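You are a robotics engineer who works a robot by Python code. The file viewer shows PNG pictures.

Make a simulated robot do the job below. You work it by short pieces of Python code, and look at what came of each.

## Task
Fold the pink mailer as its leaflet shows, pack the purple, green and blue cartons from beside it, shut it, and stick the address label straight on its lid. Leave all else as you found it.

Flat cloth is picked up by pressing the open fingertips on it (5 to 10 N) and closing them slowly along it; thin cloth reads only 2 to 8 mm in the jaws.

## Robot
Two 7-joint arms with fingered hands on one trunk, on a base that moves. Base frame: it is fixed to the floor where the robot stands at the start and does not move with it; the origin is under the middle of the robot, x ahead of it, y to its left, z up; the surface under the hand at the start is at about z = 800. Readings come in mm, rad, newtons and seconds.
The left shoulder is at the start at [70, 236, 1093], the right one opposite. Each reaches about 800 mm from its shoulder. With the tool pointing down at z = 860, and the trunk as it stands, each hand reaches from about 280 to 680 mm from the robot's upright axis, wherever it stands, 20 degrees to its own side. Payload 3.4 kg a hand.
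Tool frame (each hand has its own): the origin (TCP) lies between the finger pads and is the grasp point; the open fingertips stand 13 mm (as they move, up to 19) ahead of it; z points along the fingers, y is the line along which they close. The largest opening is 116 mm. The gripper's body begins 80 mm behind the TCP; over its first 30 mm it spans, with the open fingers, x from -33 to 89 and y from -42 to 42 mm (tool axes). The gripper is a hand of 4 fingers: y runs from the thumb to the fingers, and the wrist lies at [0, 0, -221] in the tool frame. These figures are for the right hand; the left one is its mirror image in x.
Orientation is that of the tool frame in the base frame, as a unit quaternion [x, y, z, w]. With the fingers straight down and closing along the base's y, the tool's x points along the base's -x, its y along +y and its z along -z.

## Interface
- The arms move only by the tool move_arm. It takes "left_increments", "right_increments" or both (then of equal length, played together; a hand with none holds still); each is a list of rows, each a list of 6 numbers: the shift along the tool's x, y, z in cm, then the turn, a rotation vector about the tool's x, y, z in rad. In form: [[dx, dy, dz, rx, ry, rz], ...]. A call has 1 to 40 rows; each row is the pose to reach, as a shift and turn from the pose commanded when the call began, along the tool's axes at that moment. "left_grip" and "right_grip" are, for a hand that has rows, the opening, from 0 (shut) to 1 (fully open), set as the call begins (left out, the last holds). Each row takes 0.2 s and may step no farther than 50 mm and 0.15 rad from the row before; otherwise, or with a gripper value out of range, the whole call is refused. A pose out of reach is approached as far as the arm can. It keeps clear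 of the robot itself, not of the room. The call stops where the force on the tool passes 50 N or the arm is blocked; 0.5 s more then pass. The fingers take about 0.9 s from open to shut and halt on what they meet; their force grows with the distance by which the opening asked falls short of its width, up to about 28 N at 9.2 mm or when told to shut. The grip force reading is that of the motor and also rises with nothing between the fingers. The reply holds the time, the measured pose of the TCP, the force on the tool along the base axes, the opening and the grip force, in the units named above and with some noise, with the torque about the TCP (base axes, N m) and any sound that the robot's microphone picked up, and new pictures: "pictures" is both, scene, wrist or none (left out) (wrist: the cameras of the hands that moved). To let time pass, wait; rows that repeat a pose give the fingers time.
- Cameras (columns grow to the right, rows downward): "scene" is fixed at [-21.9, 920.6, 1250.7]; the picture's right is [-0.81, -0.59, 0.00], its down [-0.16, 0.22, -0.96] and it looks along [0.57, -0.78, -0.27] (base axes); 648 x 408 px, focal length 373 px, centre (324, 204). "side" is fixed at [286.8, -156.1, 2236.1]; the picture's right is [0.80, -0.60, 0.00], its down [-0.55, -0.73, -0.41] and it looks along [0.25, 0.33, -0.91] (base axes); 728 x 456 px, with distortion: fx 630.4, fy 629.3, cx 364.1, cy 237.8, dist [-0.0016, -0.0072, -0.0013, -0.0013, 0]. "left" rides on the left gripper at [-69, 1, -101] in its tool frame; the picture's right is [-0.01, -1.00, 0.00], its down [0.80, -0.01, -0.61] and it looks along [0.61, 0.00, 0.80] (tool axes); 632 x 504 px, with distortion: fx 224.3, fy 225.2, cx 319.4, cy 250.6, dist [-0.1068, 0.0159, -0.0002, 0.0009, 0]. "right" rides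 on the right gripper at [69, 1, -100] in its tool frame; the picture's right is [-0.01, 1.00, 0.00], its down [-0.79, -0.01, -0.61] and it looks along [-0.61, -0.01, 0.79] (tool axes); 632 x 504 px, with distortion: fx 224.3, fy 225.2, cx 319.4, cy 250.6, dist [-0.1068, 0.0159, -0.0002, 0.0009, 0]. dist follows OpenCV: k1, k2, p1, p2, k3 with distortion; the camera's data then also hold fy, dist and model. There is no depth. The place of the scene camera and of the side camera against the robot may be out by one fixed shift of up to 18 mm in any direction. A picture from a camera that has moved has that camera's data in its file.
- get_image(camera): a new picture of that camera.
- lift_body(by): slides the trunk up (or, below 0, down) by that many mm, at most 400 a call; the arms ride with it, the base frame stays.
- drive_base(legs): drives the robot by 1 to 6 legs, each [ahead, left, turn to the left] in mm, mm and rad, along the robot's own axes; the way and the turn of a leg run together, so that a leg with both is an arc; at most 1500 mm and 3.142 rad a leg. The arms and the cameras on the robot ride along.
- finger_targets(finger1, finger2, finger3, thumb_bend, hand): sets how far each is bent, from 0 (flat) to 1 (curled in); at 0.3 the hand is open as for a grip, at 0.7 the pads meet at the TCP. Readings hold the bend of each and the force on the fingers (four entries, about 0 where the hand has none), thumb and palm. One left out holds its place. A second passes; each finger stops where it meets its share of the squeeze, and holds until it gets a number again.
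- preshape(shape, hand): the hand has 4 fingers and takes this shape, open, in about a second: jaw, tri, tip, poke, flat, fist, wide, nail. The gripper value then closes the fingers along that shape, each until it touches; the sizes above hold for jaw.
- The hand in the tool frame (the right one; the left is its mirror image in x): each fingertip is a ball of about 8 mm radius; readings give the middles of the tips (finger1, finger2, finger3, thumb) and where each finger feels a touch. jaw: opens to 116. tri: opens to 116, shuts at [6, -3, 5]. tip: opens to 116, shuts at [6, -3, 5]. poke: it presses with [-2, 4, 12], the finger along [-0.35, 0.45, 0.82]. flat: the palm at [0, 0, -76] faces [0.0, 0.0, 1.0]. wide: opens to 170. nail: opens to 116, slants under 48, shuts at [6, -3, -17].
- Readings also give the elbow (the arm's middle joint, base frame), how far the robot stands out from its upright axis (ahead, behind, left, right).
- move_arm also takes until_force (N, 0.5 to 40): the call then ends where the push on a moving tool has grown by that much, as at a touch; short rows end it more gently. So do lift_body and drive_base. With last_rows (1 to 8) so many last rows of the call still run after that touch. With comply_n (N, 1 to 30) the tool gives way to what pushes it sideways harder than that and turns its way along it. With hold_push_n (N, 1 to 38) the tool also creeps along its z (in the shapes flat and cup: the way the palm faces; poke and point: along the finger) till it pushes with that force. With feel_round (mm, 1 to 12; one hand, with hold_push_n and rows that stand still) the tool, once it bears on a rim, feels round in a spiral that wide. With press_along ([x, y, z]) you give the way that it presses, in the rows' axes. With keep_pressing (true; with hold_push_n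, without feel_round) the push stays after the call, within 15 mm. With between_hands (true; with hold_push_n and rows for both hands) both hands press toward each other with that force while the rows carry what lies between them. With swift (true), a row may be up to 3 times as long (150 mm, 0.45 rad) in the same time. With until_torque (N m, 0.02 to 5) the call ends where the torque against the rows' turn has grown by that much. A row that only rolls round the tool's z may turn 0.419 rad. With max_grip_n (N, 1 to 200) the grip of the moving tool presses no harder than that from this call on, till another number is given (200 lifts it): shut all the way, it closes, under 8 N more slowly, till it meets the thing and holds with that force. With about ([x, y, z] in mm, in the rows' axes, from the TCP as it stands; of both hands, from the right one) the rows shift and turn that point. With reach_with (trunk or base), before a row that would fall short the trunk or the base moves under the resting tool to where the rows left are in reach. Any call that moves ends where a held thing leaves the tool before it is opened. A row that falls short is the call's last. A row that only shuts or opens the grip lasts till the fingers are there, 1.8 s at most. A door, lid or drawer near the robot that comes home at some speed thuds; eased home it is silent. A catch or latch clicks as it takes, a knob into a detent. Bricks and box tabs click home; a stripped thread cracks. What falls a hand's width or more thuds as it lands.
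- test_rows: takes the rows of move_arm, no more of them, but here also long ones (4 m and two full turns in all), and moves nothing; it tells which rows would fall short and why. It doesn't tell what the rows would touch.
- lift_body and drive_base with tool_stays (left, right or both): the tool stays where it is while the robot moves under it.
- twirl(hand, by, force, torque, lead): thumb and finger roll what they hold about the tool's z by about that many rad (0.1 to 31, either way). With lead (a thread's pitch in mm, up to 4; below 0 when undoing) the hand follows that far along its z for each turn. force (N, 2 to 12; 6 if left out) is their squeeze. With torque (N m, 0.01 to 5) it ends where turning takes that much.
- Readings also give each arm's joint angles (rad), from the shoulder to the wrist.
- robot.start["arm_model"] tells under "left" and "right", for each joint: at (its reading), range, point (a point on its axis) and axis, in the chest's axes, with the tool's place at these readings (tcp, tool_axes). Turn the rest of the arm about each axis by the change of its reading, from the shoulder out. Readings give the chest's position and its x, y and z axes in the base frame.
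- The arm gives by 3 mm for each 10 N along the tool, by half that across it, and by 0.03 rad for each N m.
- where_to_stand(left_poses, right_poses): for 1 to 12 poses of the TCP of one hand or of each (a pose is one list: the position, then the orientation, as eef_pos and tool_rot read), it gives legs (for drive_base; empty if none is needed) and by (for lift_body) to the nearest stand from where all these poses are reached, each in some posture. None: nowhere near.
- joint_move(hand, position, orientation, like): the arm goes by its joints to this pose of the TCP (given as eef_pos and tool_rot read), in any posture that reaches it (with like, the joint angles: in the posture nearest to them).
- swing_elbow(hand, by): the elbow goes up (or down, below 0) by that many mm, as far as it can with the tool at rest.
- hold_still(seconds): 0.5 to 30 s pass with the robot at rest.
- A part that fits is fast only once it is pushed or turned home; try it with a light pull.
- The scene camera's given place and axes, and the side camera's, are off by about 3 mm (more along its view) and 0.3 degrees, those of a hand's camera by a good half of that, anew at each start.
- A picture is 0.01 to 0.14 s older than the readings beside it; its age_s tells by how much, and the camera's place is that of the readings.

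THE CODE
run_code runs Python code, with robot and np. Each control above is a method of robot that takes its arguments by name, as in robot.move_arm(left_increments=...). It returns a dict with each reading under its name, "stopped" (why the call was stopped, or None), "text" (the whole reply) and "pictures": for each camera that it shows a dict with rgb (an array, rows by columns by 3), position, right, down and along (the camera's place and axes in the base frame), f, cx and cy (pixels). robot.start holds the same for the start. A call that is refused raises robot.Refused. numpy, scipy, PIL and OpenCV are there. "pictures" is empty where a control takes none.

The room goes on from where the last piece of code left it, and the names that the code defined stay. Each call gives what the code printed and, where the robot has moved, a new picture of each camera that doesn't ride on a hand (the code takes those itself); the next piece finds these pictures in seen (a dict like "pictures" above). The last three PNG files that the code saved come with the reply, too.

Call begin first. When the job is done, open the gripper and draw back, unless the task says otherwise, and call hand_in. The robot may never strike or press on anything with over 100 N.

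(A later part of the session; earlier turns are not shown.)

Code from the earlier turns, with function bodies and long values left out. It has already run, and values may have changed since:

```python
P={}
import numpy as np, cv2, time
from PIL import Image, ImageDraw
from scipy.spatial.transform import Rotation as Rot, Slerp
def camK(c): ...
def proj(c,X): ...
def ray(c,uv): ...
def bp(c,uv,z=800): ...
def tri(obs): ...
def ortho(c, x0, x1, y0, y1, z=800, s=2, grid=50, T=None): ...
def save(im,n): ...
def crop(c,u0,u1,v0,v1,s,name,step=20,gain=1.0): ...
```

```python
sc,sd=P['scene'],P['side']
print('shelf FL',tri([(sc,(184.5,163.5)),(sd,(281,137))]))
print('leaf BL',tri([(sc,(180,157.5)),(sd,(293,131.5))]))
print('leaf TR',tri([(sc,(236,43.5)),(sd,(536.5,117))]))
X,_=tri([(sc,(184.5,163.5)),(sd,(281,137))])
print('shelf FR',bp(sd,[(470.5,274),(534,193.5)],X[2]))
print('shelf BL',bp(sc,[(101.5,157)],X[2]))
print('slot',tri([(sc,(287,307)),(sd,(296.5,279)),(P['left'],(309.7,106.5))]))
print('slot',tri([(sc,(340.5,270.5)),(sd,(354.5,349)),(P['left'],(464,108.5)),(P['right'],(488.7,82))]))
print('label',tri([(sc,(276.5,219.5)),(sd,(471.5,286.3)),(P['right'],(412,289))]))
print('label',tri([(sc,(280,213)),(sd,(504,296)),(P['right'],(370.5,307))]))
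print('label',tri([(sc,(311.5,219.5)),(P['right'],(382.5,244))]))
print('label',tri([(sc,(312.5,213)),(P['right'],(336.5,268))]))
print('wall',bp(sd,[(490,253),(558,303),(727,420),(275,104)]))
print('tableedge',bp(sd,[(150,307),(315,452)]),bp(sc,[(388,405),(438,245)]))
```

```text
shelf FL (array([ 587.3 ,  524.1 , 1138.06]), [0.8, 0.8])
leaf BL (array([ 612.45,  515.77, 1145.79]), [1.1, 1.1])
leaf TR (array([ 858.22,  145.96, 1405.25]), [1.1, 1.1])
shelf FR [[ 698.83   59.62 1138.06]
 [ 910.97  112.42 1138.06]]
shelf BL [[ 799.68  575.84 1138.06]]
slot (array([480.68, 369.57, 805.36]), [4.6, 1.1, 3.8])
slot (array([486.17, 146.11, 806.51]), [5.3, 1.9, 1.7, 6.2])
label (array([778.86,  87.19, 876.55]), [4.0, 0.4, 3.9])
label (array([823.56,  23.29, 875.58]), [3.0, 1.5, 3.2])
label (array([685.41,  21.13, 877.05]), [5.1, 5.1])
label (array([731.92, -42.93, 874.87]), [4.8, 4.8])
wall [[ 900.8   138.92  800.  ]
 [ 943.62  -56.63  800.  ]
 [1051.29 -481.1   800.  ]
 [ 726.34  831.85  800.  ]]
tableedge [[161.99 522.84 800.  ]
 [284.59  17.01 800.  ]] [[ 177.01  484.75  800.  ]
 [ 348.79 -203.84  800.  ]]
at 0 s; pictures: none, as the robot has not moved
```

```python
TH=0.2356; O=np.array([-33.4,139.4,0.]); Rw=Rot.from_euler('z',TH).as_matrix()
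def toW(p): return (np.array(p,float)-O)@Rw
def toB(p): return np.array(p,float)@Rw.T+O
def camW(c):
    c=dict(c); c['position']=toW(c['position'])
    for k in ('right','down','along'): c[k]=np.array(c[k])@Rw
    return c
A=lambda *a: np.array(a,float)
def unit(v): v=np.array(v,float); return v/np.linalg.norm(v)
def Rzy(z,y):
    z=unit(z); y=np.array(y,float); y=unit(y-z*(y@z)); return np.stack([np.cross(y,z),y,z],1)
def rot(axis,deg): return Rot.from_rotvec(unit(axis)*np.radians(deg)).as_matrix()
MY=np.diag([1.,-1,1]); MX=np.diag([-1.,1,1])
def mirR(R): return MY@R@MX
class St: pass
S=St(); S.p={};S.R={};S.F={};S.cp={};S.cR={};S.tips={};S.r=None
H=('left','right')
def upd(r,sync=()):
    S.r=r
    for h in H:
        if h+'_eef_pos' in r:
            S.p[h]=toW(r[h+'_eef_pos']); S.R[h]=Rw.T@Rot.from_quat(r[h+'_tool_rot']).as_matrix()
            S.F[h]=np.array(r[h+'_wrist_force'])@Rw
            S.tips[h]=S.p[h]+np.array(r[h+'_fingertips'])@S.R[h].T
            if h in sync or h not in S.cp: S.cp[h]=S.p[h].copy(); S.cR[h]=S.R[h].copy()
    for l in r['text'].split('\n'):
        if any(w in l.lower() for w in ('sound','heard','click','thud','crack','short','tear','rip ')) : print('  !!',l)
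    if r.get('stopped'): print('  STOPPED:',r['stopped'])
    return r
def show(hs=H):
    if isinstance(hs,str): hs=(hs,)
    r=S.r
    for h in hs:
        print(h,'p',S.p[h].round(1),'err',(S.p[h]-S.cp[h]).round(1),'z',S.R[h][:,2],'y',S.R[h][:,1],'F',S.F[h].round(1),'w',r[h+'_grip_width'],'ff',r[h+'_finger forces'])
        print('    q',np.round(r[h+'_joint angles'],2),'elb',toW(r[h+'_elbow']).round(0),'bend',r[h+'_bend'],'t',r['time'])
def rowsfor(h,poses):
    p0,R0=S.cp[h],S.cR[h]
    return [list(map(float,np.r_[R0.T@(p-p0)/10,Rot.from_matrix(R0.T@R).as_rotvec()])) for p,R in poses]
def nsteps(p0,R0,p1,R1,mm,rad):
    return max(1,int(np.ceil(max(np.linalg.norm(p1-p0)/mm,np.linalg.norm(Rot.from_matrix(R0.T@R1).as_rotvec())/rad)-1e-6)))
def lerp(p0,R0,p1,R1,n):
    rv=Rot.from_matrix(R0.T@R1).as_rotvec()
    return [(p0+(p1-p0)*i/n,R0@Rot.from_rotvec(rv*i/n).as_matrix()) for i in range(1,n+1)]
def play(paths,grip=None,**kw):
    n=max(len(v) for v in paths.values())
    paths={h:list(v)+[v[-1]]*(n-len(v)) for h,v in paths.items()}
    for i in range(0,n,40):
        a={h+'_increments':rowsfor(h,v[i:i+40]) for h,v in paths.items()}
        if grip and i==0:
            for h,g in grip.items(): a[h+'_grip']=float(g)
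        r=robot.move_arm(**a,**kw)
        bad=bool(r.get('stopped')) or 'hold_push_n' in kw or 'comply_n' in kw
        for h,v in paths.items(): S.cp[h],S.cR[h]=v[i:i+40][-1][0].copy(),v[i:i+40][-1][1].copy()
        upd(r,sync=tuple(paths) if bad else ())
        for h in paths:
            if np.linalg.norm(S.p[h]-S.cp[h])>8: print('  OFF',h,(S.p[h]-S.cp[h]).round(1))
        if r.get('stopped'): break
    return r
def sync(hs=H):
    if isinstance(hs,str): hs=(hs,)
    for h in hs: S.cp[h]=S.p[h].copy(); S.cR[h]=S.R[h].copy()
def plan(tg,mm=30,rad=0.12):
    # tg: {hand:[(p,R),...]} same number of waypoints
    out={h:[] for h in tg}; cur={h:(S.cp[h],S.cR[h]) for h in tg}
    for k in range(max(len(v) for v in tg.values())):
        nx={}
        for h,v in tg.items():
            p,R=v[min(k,len(v)-1)]
            nx[h]=(cur[h][0] if p is None else np.array(p,float),cur[h][1] if R is None else R)
        n=max(nsteps(*cur[h],*nx[h],mm,rad) for h in tg)
        for h in tg: out[h]+=lerp(*cur[h],*nx[h],n)
        cur=nx
    return out
def go(h,p=None,R=None,mm=30,rad=0.12,g=None,**kw):
    return play(plan({h:[(p,R)]},mm,rad),grip=None if g is None else {h:g},**kw)
def gos(tg,mm=30,rad=0.12,grip=None,**kw): return play(plan(tg,mm,rad),grip=grip,**kw)
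def rel(h,d,**kw): return go(h,S.cp[h]+np.array(d,float),**kw)
def test(h,poses):
    r=robot.test_rows(**{h+'_increments':rowsfor(h,poses)}); print(r['text']); return r
def pic(c):
    r=robot.get_image(camera=c); return camW(r['pictures'][c])
def big(c,name,s=2,gain=1.0): return crop(c,0,c['rgb'].shape[1],0,c['rgb'].shape[0],s,name,step=50,gain=gain)
def still(t=0.5): return upd(robot.hold_still(seconds=t))
def shape(h,s): return upd(robot.preshape(shape=s,hand=h))
def fing(h,**k): return upd(robot.finger_targets(hand=h,**k))
upd(robot.start,sync=H); show()
rel('right',toW([480,-90,1032])-toW([566,-69,1032]));show('right')
r=upd(robot.drive_base(legs=[[-33,137,0],[0,0,TH+0.003]]),sync=H); print(r['text']); show()
```

```text
left p [ 502.1   99.8 1063.8] err [0. 0. 0.] z [-0. -0. -1.] y [ 0.24  0.97 -0.  ] F [-0.2  0.7  0.6] w 116.0 ff [0.1, 0.0, 0.0, 0.0, 0.1, 0.0]
    q [ 2.02  1.18 -1.51  1.71  1.82 -2.01  2.15] elb [ 289.  278. 1152.] bend [0.3, 0.3, 0.3, 0.3] t 0.0
right p [ 534.  -342.7 1032.4] err [0. 0. 0.] z [-0. -0. -1.] y [ 0.23  0.97 -0.  ] F [-0.1  0.5  0.1] w 115.8 ff [0.0, 0.0, 0.1, 0.0, 0.0, 0.0]
    q [ 1.66  0.12 -1.09  0.92  1.32 -2.01 -0.81] elb [ 274. -460. 1132.] bend [0.3, 0.3, 0.3, 0.3] t 0.0
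right p [ 445.3 -345.1 1032.7] err [-0.2 -2.   0.3] z [-0. -0. -1.] y [ 0.23  0.97 -0.  ] F [ 0.1  0.5 -0.3] w 115.8 ff [0.1, 0.0, 0.0, 0.0, 0.0, 0.0]
    q [ 1.71  0.44 -1.25  1.5   1.68 -1.96 -0.47] elb [ 238. -539. 1137.] bend [0.3, 0.3, 0.3, 0.3] t 1.9
time: 4.4
left_eef_pos: [303.3, 584.1, 1064.5]
left_tool_rot: [-0.118, 0.993, 0.0, 0.0]
left_wrist_force: [0.1, -1.0, -0.6]
left_torque: [0.02, 0.0, -0.02]
left_grip_width: 116.0
left_finger_force: 0.1
left_shape: jaw
left_bend: [0.3, 0.3, 0.3, 0.3]
left_finger forces: [0.0, 0.1, 0.1, 0.0, 0.1, 0.0]
left_fingertips: [[-19.2, 65.3, 5.0], [19.5, 66.5, 4.7], [18.4, -65.9, 4.6], [-19.4, -66.4, 5.0]]
left_joint angles: [2.021, 1.18, -1.51, 1.702, 1.822, -2.016, 2.154]
left_elbow: [36.8, 649.8, 1149.8]
right_eef_pos: [454.5, 162.9, 1033.6]
right_tool_rot: [-0.118, 0.993, -0.002, -0.001]
right_wrist_force: [-0.5, -0.5, -0.8]
right_torque: [0.03, 0.01, -0.01]
right_grip_width: 115.8
right_finger_force: 0.2
right_shape: jaw
right_bend: [0.3, 0.3, 0.3, 0.3]
right_finger forces: [0.1, 0.1, 0.0, 0.0, 0.0, 0.0]
right_fingertips: [[18.9, 65.9, 4.6], [-18.6, 66.1, 4.7], [-18.9, -65.9, 5.8], [18.4, -65.7, 4.9]]
right_joint angles: [1.714, 0.443, -1.25, 1.504, 1.682, -1.96, -0.468]
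right_elbow: [357.4, -104.9, 1138.7]
trunk travel left (down, up): [-599.0, 341.0]
robot x, y, heading: [-33.8, 143.1, 0.233]
stands out: [527.0, 263.0, 543.0, 400.0]
chest position: [-31.8, 140.6, 1092.1]
chest axes: [[0.9722, 0.2342, -0.0028], [-0.2342, 0.9722, -0.0013], [0.0024, 0.0019, 1.0]]
left p [ 431.2  353.8 1064.5] err [0. 0. 0.] z [ 0.  0. -1.] y [-0.  1.  0.] F [-0.1 -1.  -0.6] w 116.0 ff [0.0, 0.1, 0.1, 0.0, 0.1, 0.0]
    q [ 2.02  1.18 -1.51  1.7   1.82 -2.02  2.15] elb [ 187.  480. 1150.] bend [0.3, 0.3, 0.3, 0.3] t 4.4
right p [ 479.9  -91.  1033.6] err [0. 0. 0.] z [-0. -0. -1.] y [-0.  1. -0.] F [-0.6 -0.4 -0.8] w 115.8 ff [0.1, 0.1, 0.0, 0.0, 0.0, 0.0]
    q [ 1.71  0.44 -1.25  1.5   1.68 -1.96 -0.47] elb [ 323. -329. 1139.] bend [0.3, 0.3, 0.3, 0.3] t 4.4
at 4 s; pictures: scene, side
```

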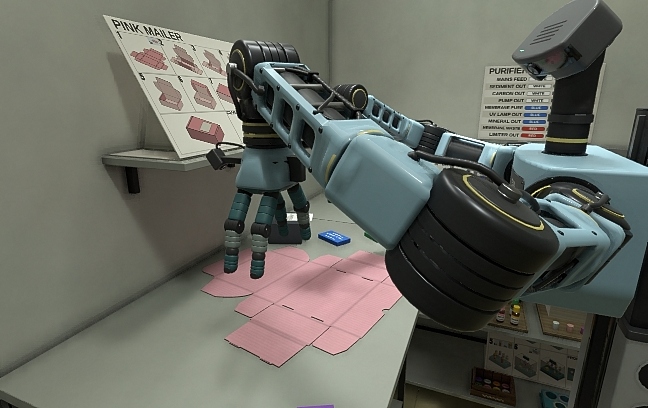

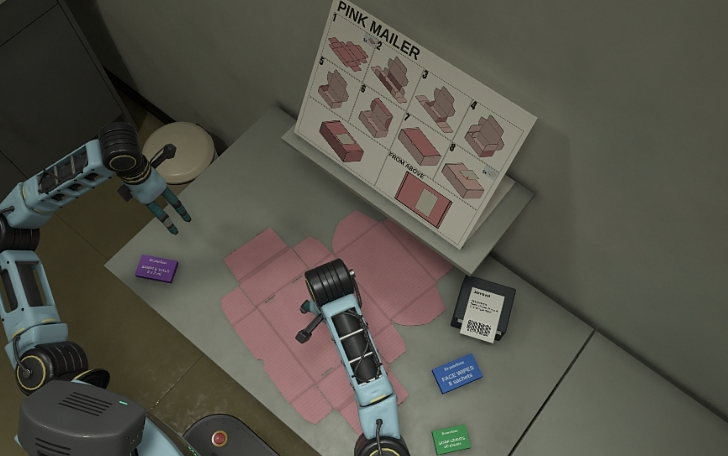

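```python
rel('right',[-60,-40,0])
upd(robot.lift_body(by=150),sync=H); show()
Rl=Rzy([1,0,-0.1],[0,1,0]); print(Rl)
test('right',[(A(520,-60,1230),Rzy([1,0,-1],[0,1,0])),(A(640,0,1250),Rl)])
```

```text
left p [ 431.7  353.7 1214.8] err [0. 0. 0.] z [-0.  0. -1.] y [-0.  1.  0.] F [1.  0.2 0.4] w 116.0 ff [0.1, 0.0, 0.0, 0.1, 0.0, 0.0]
    q [ 2.01  1.18 -1.5   1.7   1.82 -2.02  2.15] elb [ 186.  479. 1297.] bend [0.3, 0.3, 0.3, 0.3] t 7.8
right p [ 417.9 -131.5 1182.7] err [0. 0. 0.] z [-0. -0. -1.] y [-0.  1. -0.] F [-0.4  0.5 -0.8] w 115.8 ff [0.1, 0.1, 0.0, 0.1, 0.0, 0.0]
    q [ 1.85  0.7  -1.39  1.84  1.89 -1.86 -0.37] elb [ 287. -391. 1310.] bend [0.3, 0.3, 0.3, 0.3] t 7.8
[[-0.1  0.   1. ]
 [ 0.   1.   0. ]
 [-1.   0.  -0.1]]
every row is in reach
right fingertips at the last pose, as now bent (base frame): [[577.0, 354.0, 1231.0], [581.0, 355.0, 1269.0], [612.0, 226.0, 1269.0], [608.0, 226.0, 1231.0]]
at 8 s; pictures: scene, side
```

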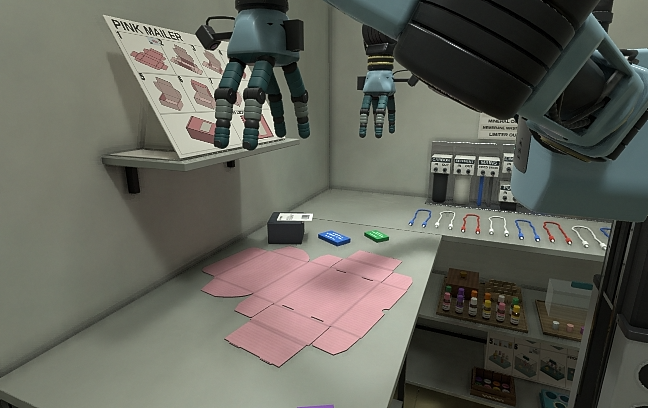

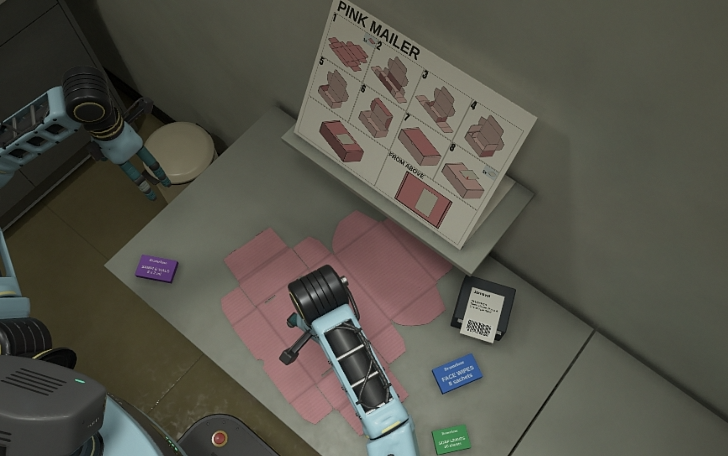

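```python
RD=Rzy([0,0,-1],[0,1,0])
go('right',[400,-330,1100],RD)
Rl=Rzy([1,0,0.1],[0,1,0])
wp=[(A(540,200,1270),Rzy([1,0,-1],[0,1,0])),(A(660,40,1280),Rl)]
r=test('left',wp)
if 'every row' in r['text']:
    gos({'left':wp}); show()
    c=pic('left'); big(c,'a.png',2); L1=c
```

```text
every row is in reach
left fingertips at the last pose, as now bent (base frame): [[585.0, 396.0, 1300.0], [589.0, 397.0, 1263.0], [619.0, 268.0, 1263.0], [616.0, 267.0, 1301.0]]
left p [ 656.8   37.3 1279. ] err [-3.2 -2.7 -1. ] z [ 0.99 -0.    0.1 ] y [0. 1. 0.] F [ 0.3  0.3 -0.4] w 116.0 ff [0.0, 0.1, 0.1, 0.0, 0.0, 0.0]
    q [ 1.42  0.42 -1.36  1.75 -0.17 -1.3   3.  ] elb [ 331.  321. 1210.] bend [0.3, 0.3, 0.3, 0.3] t 14.3
right p [ 401.2 -331.1 1100.6] err [ 1.2 -1.1  0.6] z [-0. -0. -1.] y [-0.  1. -0.] F [0.  0.  0.5] w 115.8 ff [0.0, 0.1, 0.0, 0.0, 0.0, 0.0]
    q [ 1.8   1.37 -1.57  2.04  1.72 -1.75 -0.88] elb [ 152. -497. 1264.] bend [0.3, 0.3, 0.3, 0.3] t 14.3
at 14 s; pictures: scene, side, a.png
```

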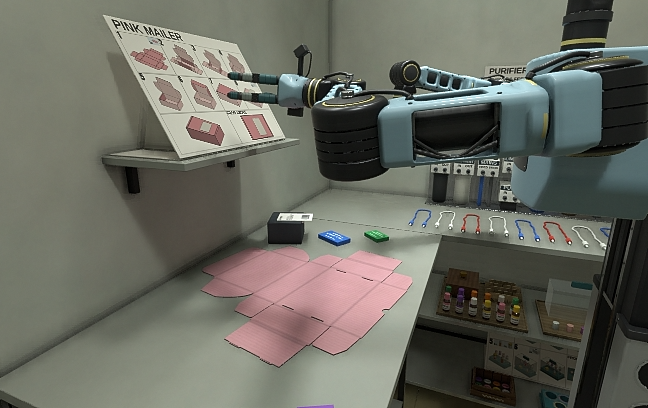

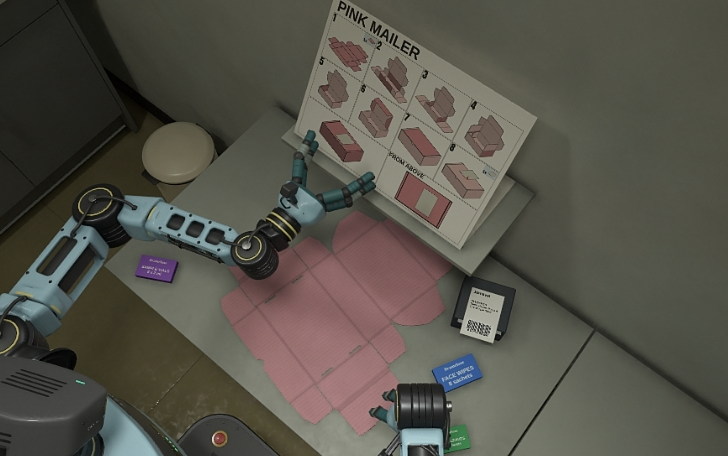

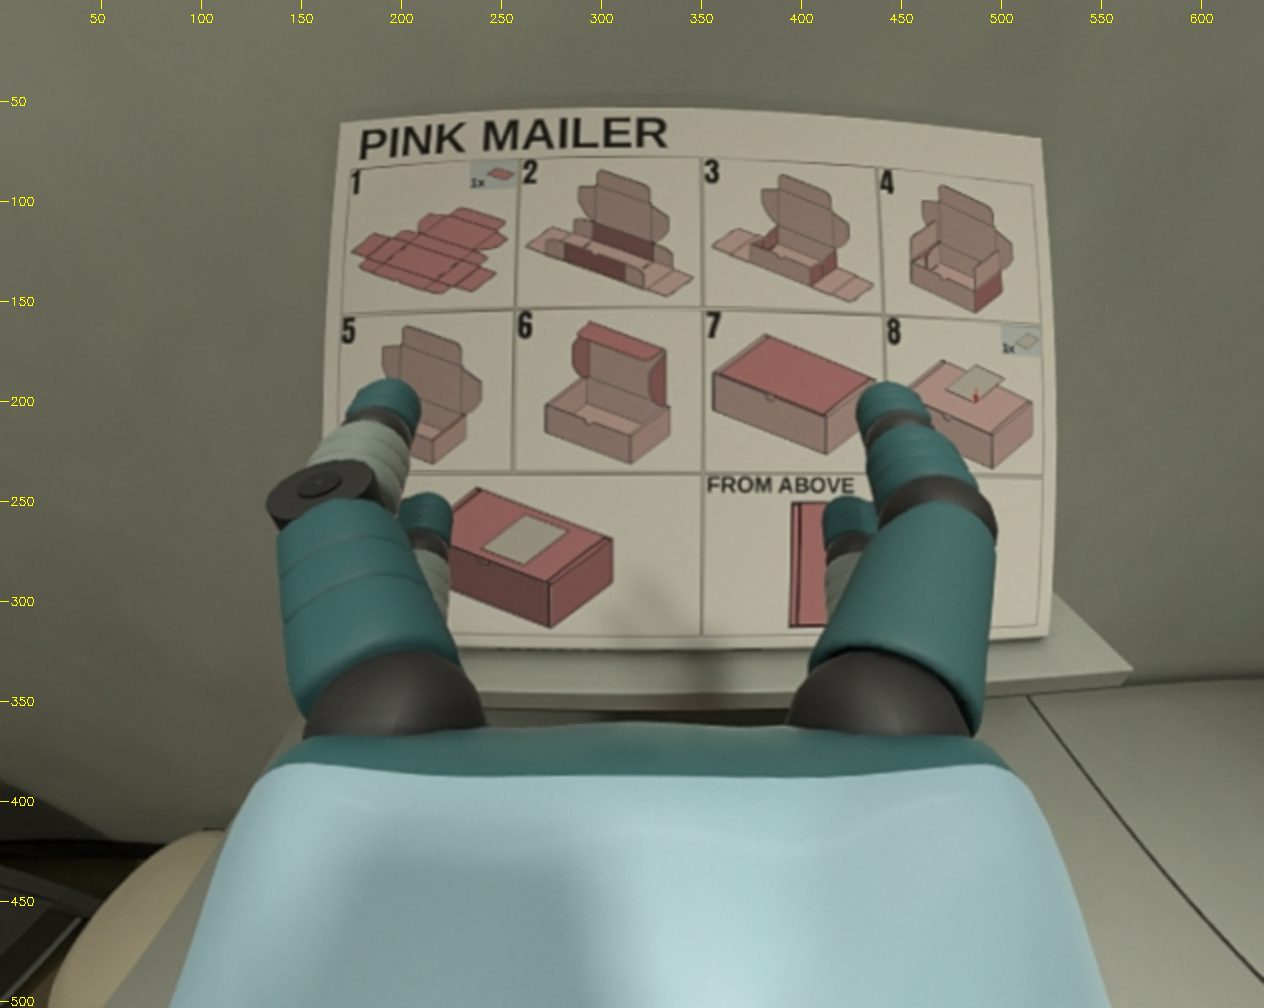

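```python
crop(L1,250,530,70,240,5,'b.png')
go('left',[650,-75,1215]); c=pic('left'); crop(c,200,480,60,280,5,'a.png'); L2=c
RDl=mirR(RD)
go('left',[560,150,1230],Rzy([1,0,-0.5],[0,1,0]))
go('left',[430,250,1100],RD); show('left')
w=[(A(430,250,1100),rot([0,0,1],a)@RD) for a in (-90,-180)]
test('left',w)
w=[(A(430,250,1100),rot([0,0,1],a)@RD) for a in (90,180)]
test('left',w)
```

```text
left p [ 426.   247.1 1100.1] err [-4.  -2.9  0.1] z [-0.  0. -1.] y [0. 1. 0.] F [ 0.  -0.4  0.3] w 116.0 ff [0.0, 0.1, 0.1, 0.0, 0.0, 0.1]
    q [ 1.18  0.97 -0.85  1.99  1.52 -2.01  2.5 ] elb [ 237.  451. 1193.] bend [0.3, 0.3, 0.3, 0.3] t 21.4
every row is in reach
left fingertips at the last pose, as now bent (base frame): [[322.0, 413.0, 1096.0], [359.0, 421.0, 1096.0], [328.0, 550.0, 1096.0], [291.0, 541.0, 1096.0]]
left hand would fall short: row 1, 2 (row 1: joint 3, 7 at its end (1 is at the shoulder); short by 1.0 mm and 0.855 rad; another posture of the arm reaches the last pose; with reach_with the robot looks for a place from which the rows are in reach)
left fingertips at the last pose, as now bent (base frame): [[322.0, 413.0, 1096.0], [359.0, 421.0, 1096.0], [328.0, 550.0, 1096.0], [291.0, 541.0, 1096.0]]
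at 21 s; pictures: scene, side, b.png, a.png
```

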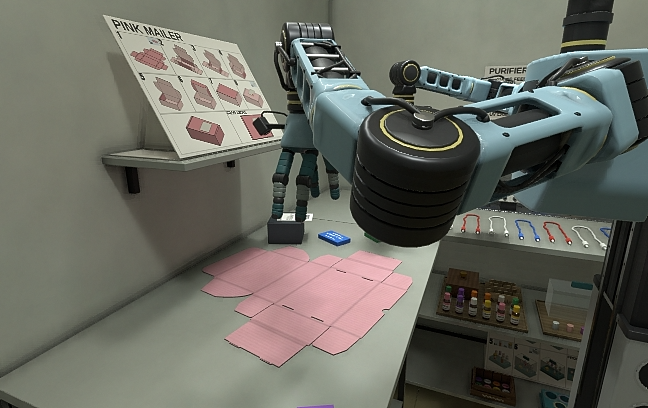

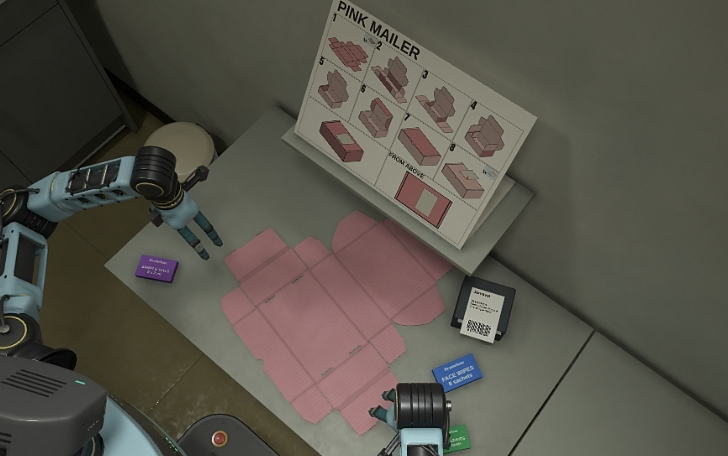

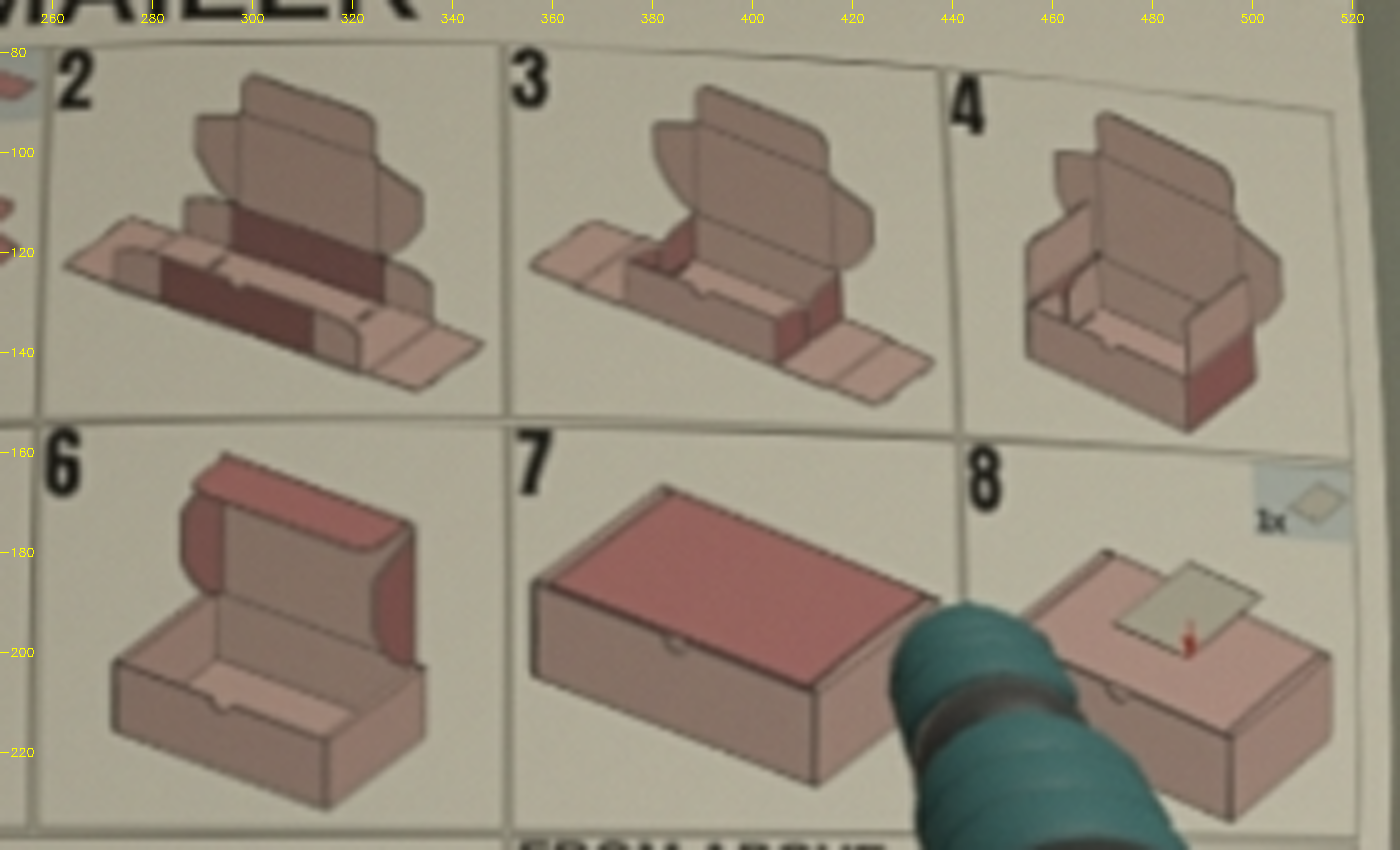

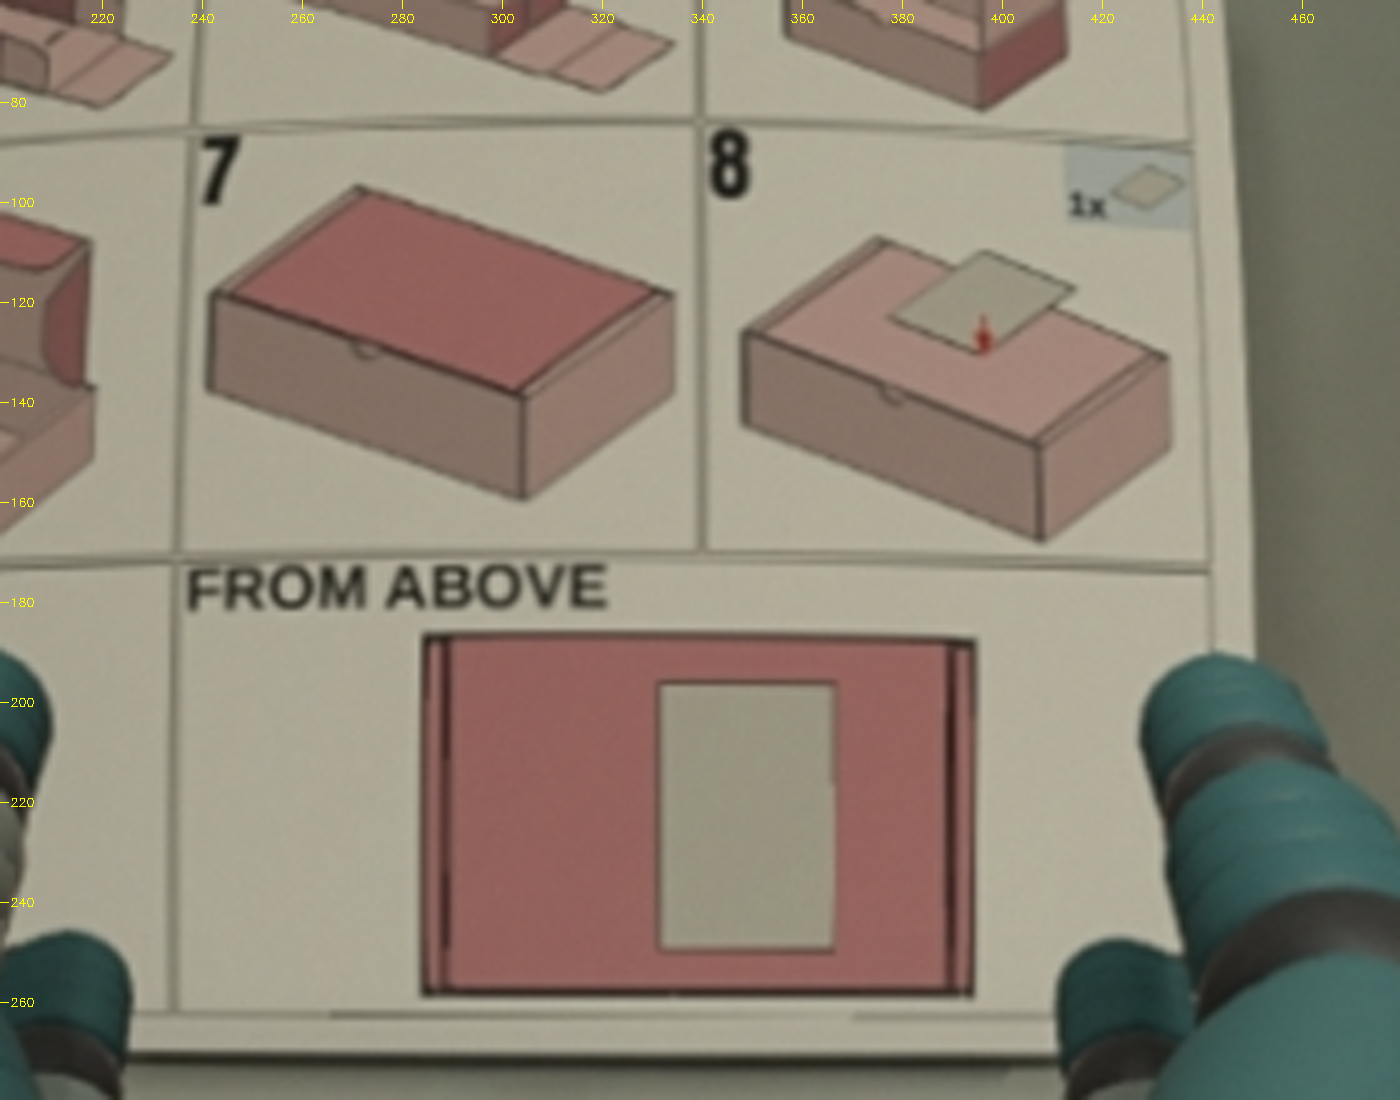

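```python
sync()
gos({'left':[(A(430,250,1050),rot([0,0,1],-90)@RD),(A(430,250,1000),RDl)]},rad=0.14); sync(); show('left')
for s in ['nail','poke','tip','flat','wide','fist','tri','jaw']:
    r=shape('right',s); print(s,r['right_fingertips'],r['right_bend'],r['right_grip_width'])
for b in [0,0.15,0.3,0.5,0.7,0.85,1.0]:
    r=fing('right',finger1=b,finger2=min(b,0.3),finger3=0.3,thumb_bend=0.3); print(b,r['right_fingertips'],r['right_bend'])
r=shape('right','nail')
ims=[]
for g in [1,0.5,0.4,0.3,0.2,0.1,0]:
    r=play({'right':[(S.cp['right'],S.cR['right'])]*2},grip={'right':g}); print(g,r['right_fingertips'],r['right_bend'],r['right_grip_width'])
    if g in (0.3,0.1): ims.append(crop(pic('right'),160,480,100,380,2.2,None,step=0))
save(np.hstack(ims),'a.png')
```

```text
left p [432.6 252.2 999.8] err [0. 0. 0.] z [ 0. -0. -1.] y [ 0. -1.  0.] F [-1.  -0.2 -0.1] w 116.0 ff [0.0, 0.0, 0.1, 0.1, 0.1, 0.0]
    q [ 1.19  1.09 -1.2   2.    1.43 -1.66 -0.7 ] elb [ 213.  465. 1197.] bend [0.3, 0.3, 0.3, 0.3] t 26.7
nail [[18.9, 65.9, 4.6], [-18.6, 66.1, 4.7], [-18.9, -65.9, 5.8], [18.4, -65.7, 4.9]] [0.3, 0.3, 0.3, 0.3] 115.8
poke [[19.5, 11.8, -16.8], [-19.0, 12.1, -16.6], [-19.1, -12.4, -17.5], [3.2, 4.3, 5.2]] [0.73, 0.73, 0.73, 0.28] 0.0
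tip [[19.0, 65.3, 4.5], [-19.1, 65.4, 5.1], [-19.2, -65.6, 4.8], [17.6, -64.2, 6.1]] [0.31, 0.31, 0.31, 0.3] 115.5
flat [[19.2, 30.7, 15.1], [-19.4, 13.4, 14.0], [-18.9, -16.6, 14.1], [18.6, 18.4, 2.6]] [0.51, 0.62, 0.6, 0.0] 0.0
wide [[18.1, 90.4, -10.5], [-19.5, 92.5, -10.0], [-19.5, -92.5, -11.4], [19.1, -90.1, -8.6]] [0.02, 0.0, 0.0, 0.0] 170.0
fist [[18.6, -20.0, -4.0], [-19.3, 8.9, 11.7], [-19.4, -0.3, 8.2], [18.8, -27.5, 12.9]] [0.83, 0.67, 0.72, 0.7] 0.0
tri [[18.9, 46.4, 9.2], [-18.5, 52.3, 10.4], [-18.9, -53.4, 10.5], [19.8, -65.0, 5.2]] [0.43, 0.39, 0.38, 0.29] 115.9
jaw [[19.2, 66.4, 4.7], [-19.2, 65.8, 5.0], [-18.4, -66.8, 4.5], [19.1, -66.3, 5.3]] [0.3, 0.3, 0.3, 0.28] 115.3
0 [[19.7, 93.4, -11.1], [-18.3, 92.2, -11.4], [-18.4, -66.8, 4.5], [19.1, -66.3, 5.3]] [0.0, 0.0, 0.3, 0.28]
0.15 [[18.7, 81.3, -2.7], [-19.3, 79.5, -2.2], [-18.4, -66.8, 4.5], [19.1, -66.3, 5.3]] [0.14, 0.14, 0.3, 0.28]
0.3 [[18.7, 67.5, 5.3], [-18.6, 66.3, 4.0], [-18.4, -66.8, 4.5], [19.1, -66.3, 5.3]] [0.29, 0.29, 0.3, 0.28]
0.5 [[18.4, 41.8, 6.7], [-18.6, 66.3, 4.0], [-18.4, -66.8, 4.5], [19.1, -66.3, 5.3]] [0.47, 0.29, 0.3, 0.28]
0.7 [[18.4, 11.8, 5.2], [-18.6, 66.3, 4.0], [-18.4, -66.8, 4.5], [19.1, -66.3, 5.3]] [0.67, 0.29, 0.3, 0.28]
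0.85 [[19.3, -12.0, -13.8], [-18.6, 66.3, 4.0], [-18.4, -66.8, 4.5], [19.1, -66.3, 5.3]] [0.84, 0.29, 0.3, 0.28]
1.0 [[19.7, -21.4, -39.8], [-18.6, 66.3, 4.0], [-18.4, -66.8, 4.5], [19.1, -66.3, 5.3]] [0.99, 0.29, 0.3, 0.28]
1 [[18.9, 66.1, 5.0], [-18.6, 66.3, 4.0], [-18.4, -66.8, 4.5], [19.1, -66.3, 5.3]] [0.3, 0.29, 0.3, 0.28] 116.0
0.5 [[19.3, 34.3, -7.3], [-19.1, 34.0, -6.2], [-18.8, -34.0, -7.7], [19.1, -35.3, -7.2]] [0.53, 0.53, 0.53, 0.48] 57.9
0.4 [[18.8, 26.9, -14.1], [-18.5, 27.6, -13.8], [-18.5, -27.6, -13.8], [19.2, -27.9, -14.4]] [0.59, 0.59, 0.59, 0.48] 45.3
0.3 [[19.0, 24.4, -16.8], [-19.1, 25.3, -17.4], [-18.9, -23.8, -17.1], [17.8, -24.6, -17.6]] [0.62, 0.62, 0.62, 0.48] 35.4
0.2 [[19.0, 18.3, -18.8], [-19.6, 18.4, -18.7], [-19.3, -18.8, -17.5], [18.7, -19.7, -17.7]] [0.69, 0.69, 0.69, 0.48] 22.7
0.1 [[19.0, 12.4, -18.0], [-18.9, 12.8, -17.9], [-18.8, -12.8, -17.8], [18.8, -12.9, -17.2]] [0.72, 0.72, 0.72, 0.48] 10.9
0 [[19.1, 5.2, -19.3], [-19.2, 5.1, -18.6], [-19.3, -4.7, -17.8], [18.0, -3.6, -19.7]] [0.77, 0.77, 0.77, 0.56] 0.0
at 53 s; pictures: scene, side, a.png
```

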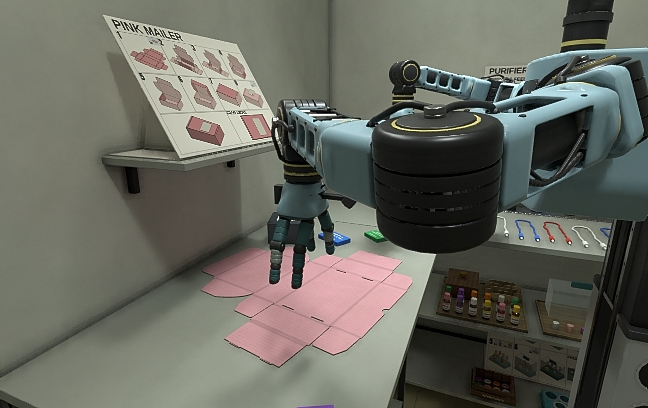

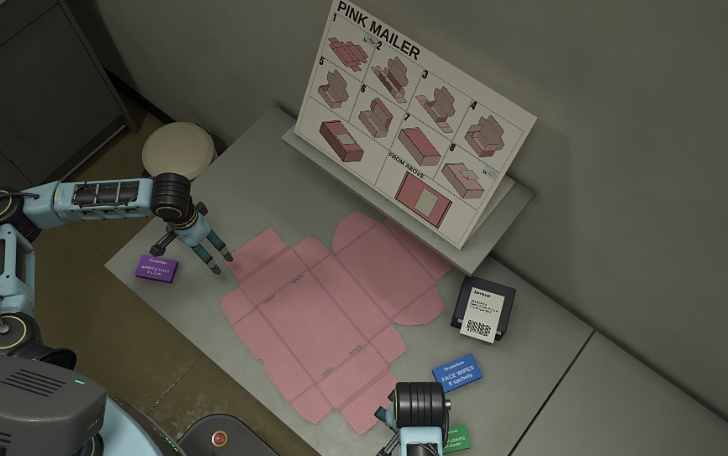

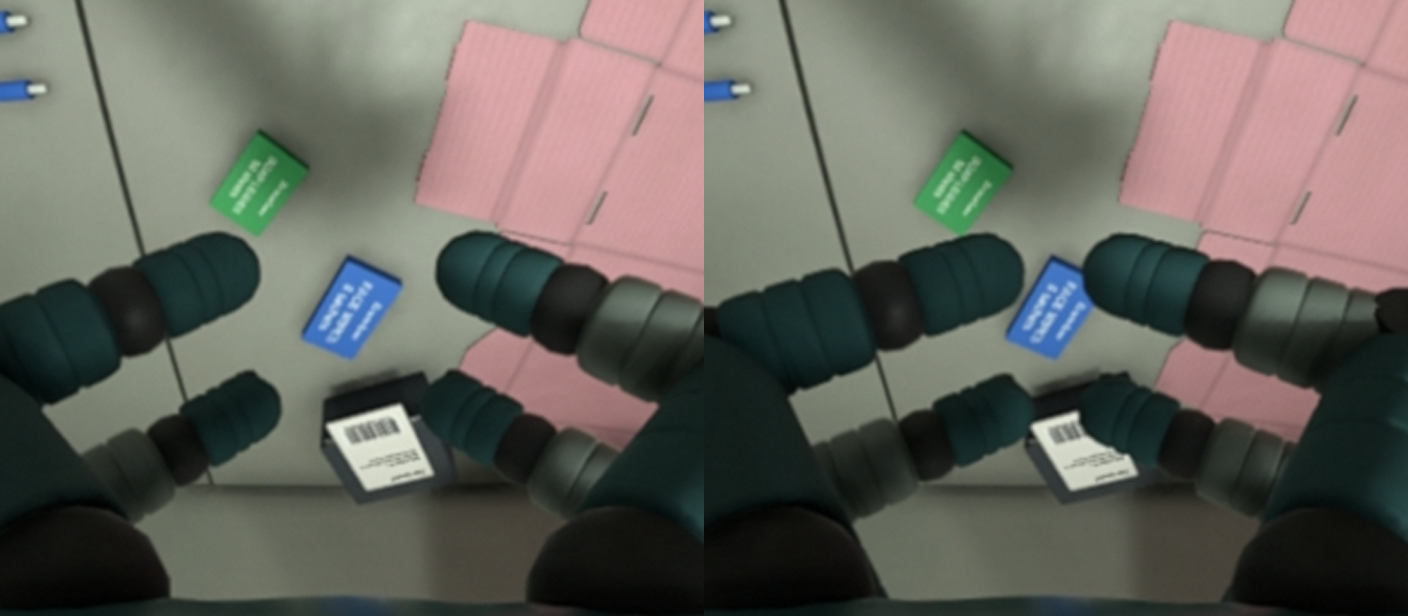

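```python
def fix(h,p,R):
    sync(h); go(h,p,R,mm=10); 
def goto(h,p,R=None,**kw):
    R=S.cR[h] if R is None else R
    go(h,p,R,**kw)
    if np.linalg.norm(S.p[h]-A(*p))>1.0 and not S.r.get('stopped'): fix(h,A(*p),R)
def touch(h,d,dist,f=3,step=2,**kw):
    d=unit(d); n=int(np.ceil(dist/step))
    path=[(S.cp[h]+d*dist*i/n,S.cR[h]) for i in range(1,n+1)]
    return play({h:path},until_force=f,**kw)
shape('right','jaw')
go('right',[370,-330,900],RD,g=0.25); sync('right')
goto('right',[370,-330,830],RD)
r=touch('right',[0,0,-1],30,f=3,step=1.5); still(0.6); show('right'); print(S.tips['right'])
print(r['text'])
rel('right',[0,0,25])
goto('right',[470,-60,835],RD)
r=touch('right',[0,0,-1],30,f=3,step=1.5); still(0.6); show('right'); print(S.tips['right'])
rel('right',[0,0,30])
goto('right',[430,-30,1010],RD,g=1)
c=pic('right'); C1=c
save(ortho(c,270,900,-400,400,803,1.8),'a.png')
```

```text
STOPPED: stopped in row 13 (right hand): the force on the tool changed by as much as was asked; the commanded pose now lies on the row's line, as far along as the tool got
right p [ 368.6 -329.9  815.4] err [-0.9  0.3  1. ] z [ 0. -0. -1.] y [ 0.01  1.   -0.  ] F [-0.2  0.  -0.3] w 29.8 ff [0.0, 0.0, 0.0, 0.0, 0.1, 0.0]
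    q [ 1.23  1.28 -1.87  1.94  1.21 -1.03 -0.78] elb [ 164. -490. 1200.] bend [0.6, 0.6, 0.6, 0.6] t 60.9
[[ 349.59 -306.97  809.76]
 [ 388.09 -306.53  810.03]
 [ 387.36 -353.02  810.54]
 [ 349.46 -352.77  810.67]]
time: 60.3
left_eef_pos: [328.2, 484.8, 1000.1]
left_tool_rot: [0.993, 0.12, 0.0, 0.002]
left_wrist_force: [0.9, -0.3, 0.2]
left_torque: [-0.01, 0.05, 0.0]
left_grip_width: 116.0
left_finger_force: 0.0
left_shape: jaw
left_bend: [0.3, 0.3, 0.3, 0.3]
left_finger forces: [0.1, 0.0, 0.0, 0.0, 0.1, 0.1]
left_fingertips: [[-19.2, 65.3, 5.0], [19.5, 66.5, 4.7], [18.4, -65.9, 4.6], [-19.4, -66.4, 5.0]]
left_joint angles: [1.194, 1.087, -1.204, 1.998, 1.426, -1.665, -0.695]
left_elbow: [65.5, 640.9, 1195.3]
right_eef_pos: [403.0, -95.5, 814.4]
right_tool_rot: [-0.114, 0.993, 0.0, 0.001]
right_wrist_force: [-0.8, -0.6, 1.0]
right_torque: [0.04, 0.01, -0.02]
right_grip_width: 29.4
right_finger_force: 0.2
right_shape: jaw
right_bend: [0.6, 0.6, 0.6, 0.6]
right_finger forces: [0.1, 0.0, 0.0, 0.0, 0.4, 0.0]
right_fingertips: [[19.2, 22.8, 5.6], [-19.3, 23.6, 5.4], [-19.0, -22.9, 4.9], [18.9, -23.0, 4.7]]
right_touch: [-, -, -, [18.4, -25.0, 14.4]]
right_joint angles: [1.225, 1.283, -1.868, 1.943, 1.211, -1.031, -0.789]
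right_elbow: [240.8, -298.6, 1199.9]
right joints allow a turn about the tool's z of: [3.84, -2.269]
trunk travel left (down, up): [-750.0, 190.0]
robot x, y, heading: [-33.8, 143.1, 0.233]
stands out: [483.0, 263.0, 536.0, 558.0]
chest position: [-32.1, 140.0, 1242.0]
chest axes: [[0.9722, 0.2341, -0.0021], [-0.2341, 0.9722, 0.0001], [0.0021, 0.0004, 1.0]]
stopped in row 13 (right hand): the force on the tool changed by as much as was asked; the commanded pose now lies on the row's line, as far along as the tool got
  STOPPED: stopped in row 15 (right hand): the force on the tool changed by as much as was asked; the commanded pose now lies on the row's line, as far along as the tool got
right p [471.7 -61.3 816.6] err [ 0.  -0.4 -0.1] z [ 0. -0. -1.] y [-0.  1. -0.] F [-0.2  0.7  1.9] w 29.8 ff [0.1, 0.8, 0.0, 0.1, 0.5, 0.0]
    q [ 1.22  0.36 -1.73  1.4   1.27 -1.24 -0.45] elb [ 318. -306. 1144.] bend [0.6, 0.6, 0.6, 0.6] t 69.8
[[452.71 -39.03 812.81]
 [491.02 -37.69 811.27]
 [490.76 -84.19 811.79]
 [452.86 -84.33 811.84]]
at 73 s; pictures: scene, side, a.png
```

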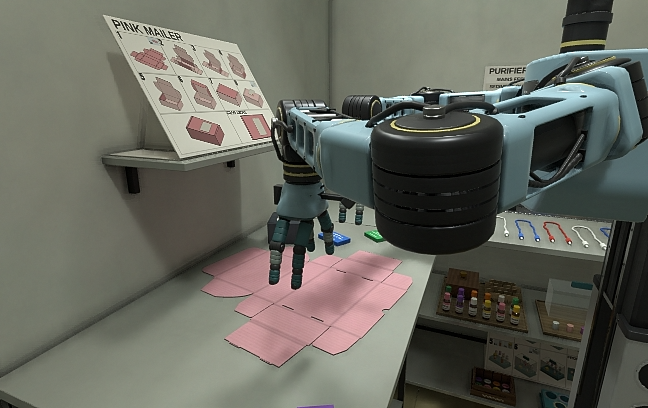

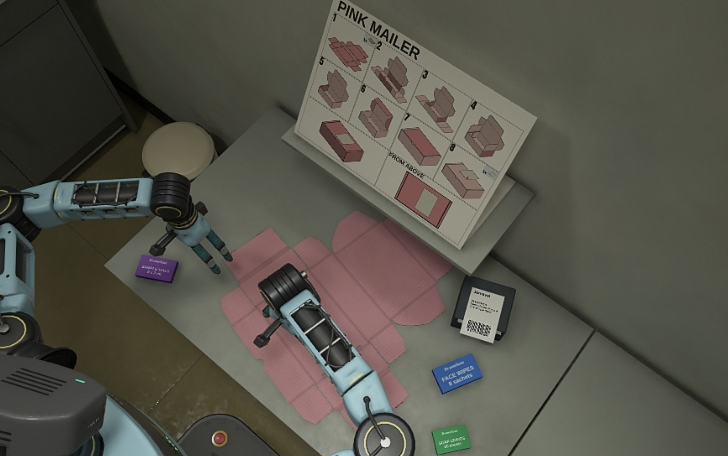

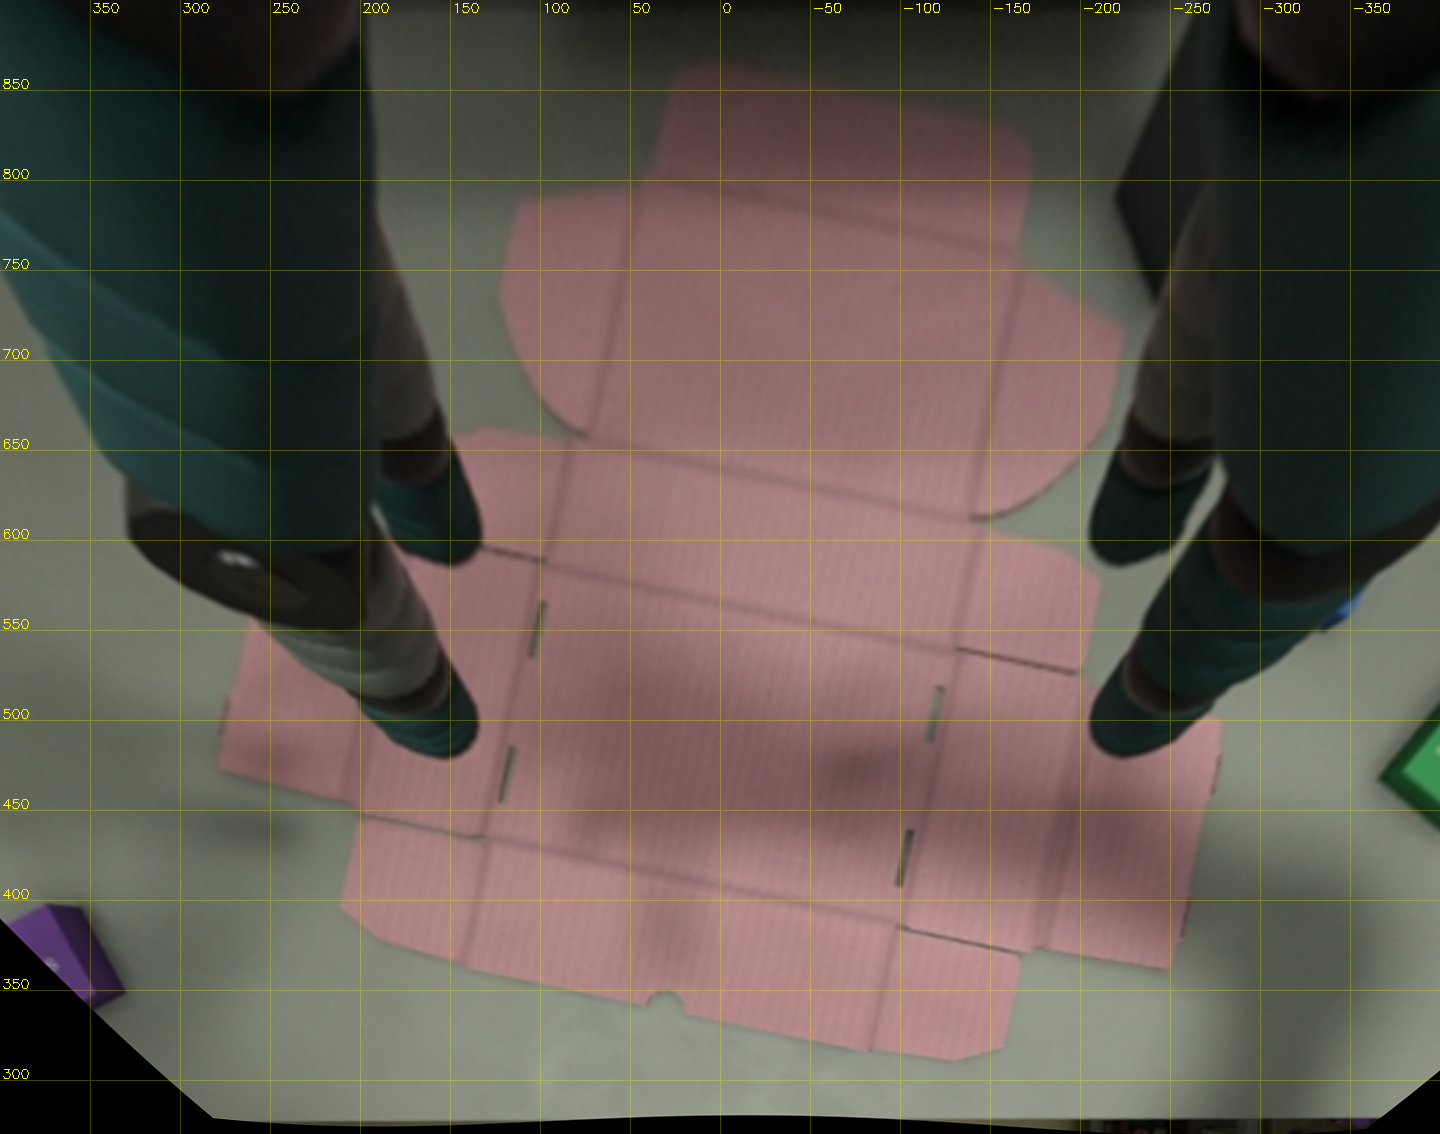

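```python
def Bl(c,a):  # blank frame -> W
    R=rot([0,0,1],a); return (lambda u,v,z: A(c[0],c[1],0)+R@A(u,v,0)+A(0,0,z)),R
f0,R0=Bl((486.5,-0.3),-12.06); f1,R1=Bl((435,0),0)
sync()
gos({'left':[(f0(0,88,900),R0@RDl)],'right':[(f0(0,-88,900),R0@RD)]},grip={'left':0.2,'right':0.2}); sync()
gos({'left':[(f0(0,88,824),R0@RDl)],'right':[(f0(0,-88,824),R0@RD)]},mm=20); show()
for h in H:
    touch(h,[0,0,-1],20,f=3,step=1.5)
still(0.6); show(); print(S.tips)
```

```text
left p [506.5  88.5 827.2] err [1.6 2.8 3.2] z [ 0. -0. -1.] y [-0.21 -0.98  0.  ] F [-0.2  0.   0.5] w 22.0 ff [0.0, 0.1, 0.0, 0.1, 0.0, 0.0]
    q [ 1.06  0.38 -1.44  1.29  1.13 -1.38 -0.85] elb [ 303.  309. 1118.] bend [0.62, 0.62, 0.62, 0.63] t 76.3
right p [468.1 -86.9 826.4] err [-0.1 -0.5  2.4] z [ 0.  0. -1.] y [0.21 0.98 0.  ] F [-0.   1.1 -0.3] w 23.5 ff [0.0, 0.0, 0.0, 0.2, 0.0, 0.0]
    q [ 1.21  0.46 -1.7   1.49  1.25 -1.26 -0.25] elb [ 311. -332. 1149.] bend [0.62, 0.62, 0.62, 0.62] t 76.3
  STOPPED: stopped in row 8 (left hand): the force on the tool changed by as much as was asked; the commanded pose now lies on the row's line, as far along as the tool got
  STOPPED: stopped in row 10 (right hand): the force on the tool changed by as much as was asked; the commanded pose now lies on the row's line, as far along as the tool got
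left p [503.4  88.3 817. ] err [ 0.1 -0.2  0.1] z [ 0. -0. -1.] y [-0.21 -0.98  0.  ] F [0.4 0.1 0. ] w 21.9 ff [0.0, 0.1, 0.1, 0.0, 0.0, 0.0]
    q [ 1.05  0.37 -1.45  1.28  1.12 -1.36 -0.86] elb [ 299.  307. 1112.] bend [0.62, 0.62, 0.62, 0.63] t 81.5
right p [469.7 -86.9 816.6] err [ 0.1 -0.   0.1] z [ 0.01  0.   -1.  ] y [0.21 0.98 0.  ] F [-0.4 -0.2  0. ] w 23.9 ff [0.1, 0.1, 0.0, 0.1, 0.0, 0.0]
    q [ 1.19  0.45 -1.7   1.46  1.24 -1.25 -0.26] elb [ 308. -329. 1144.] bend [0.62, 0.62, 0.62, 0.62] t 81.5
{'left': array([[480.16,  72.35, 811.9 ],
       [518.27,  65.49, 811.98],
       [526.02, 104.43, 812.1 ],
       [489.38, 110.05, 811.83]]), 'right': array([[ 455.79,  -62.93,  811.93],
       [ 492.52,  -72.43,  811.53],
       [ 484.76, -109.12,  811.78],
       [ 446.57, -102.58,  812.57]])}
at 81 s; pictures: scene, side
```

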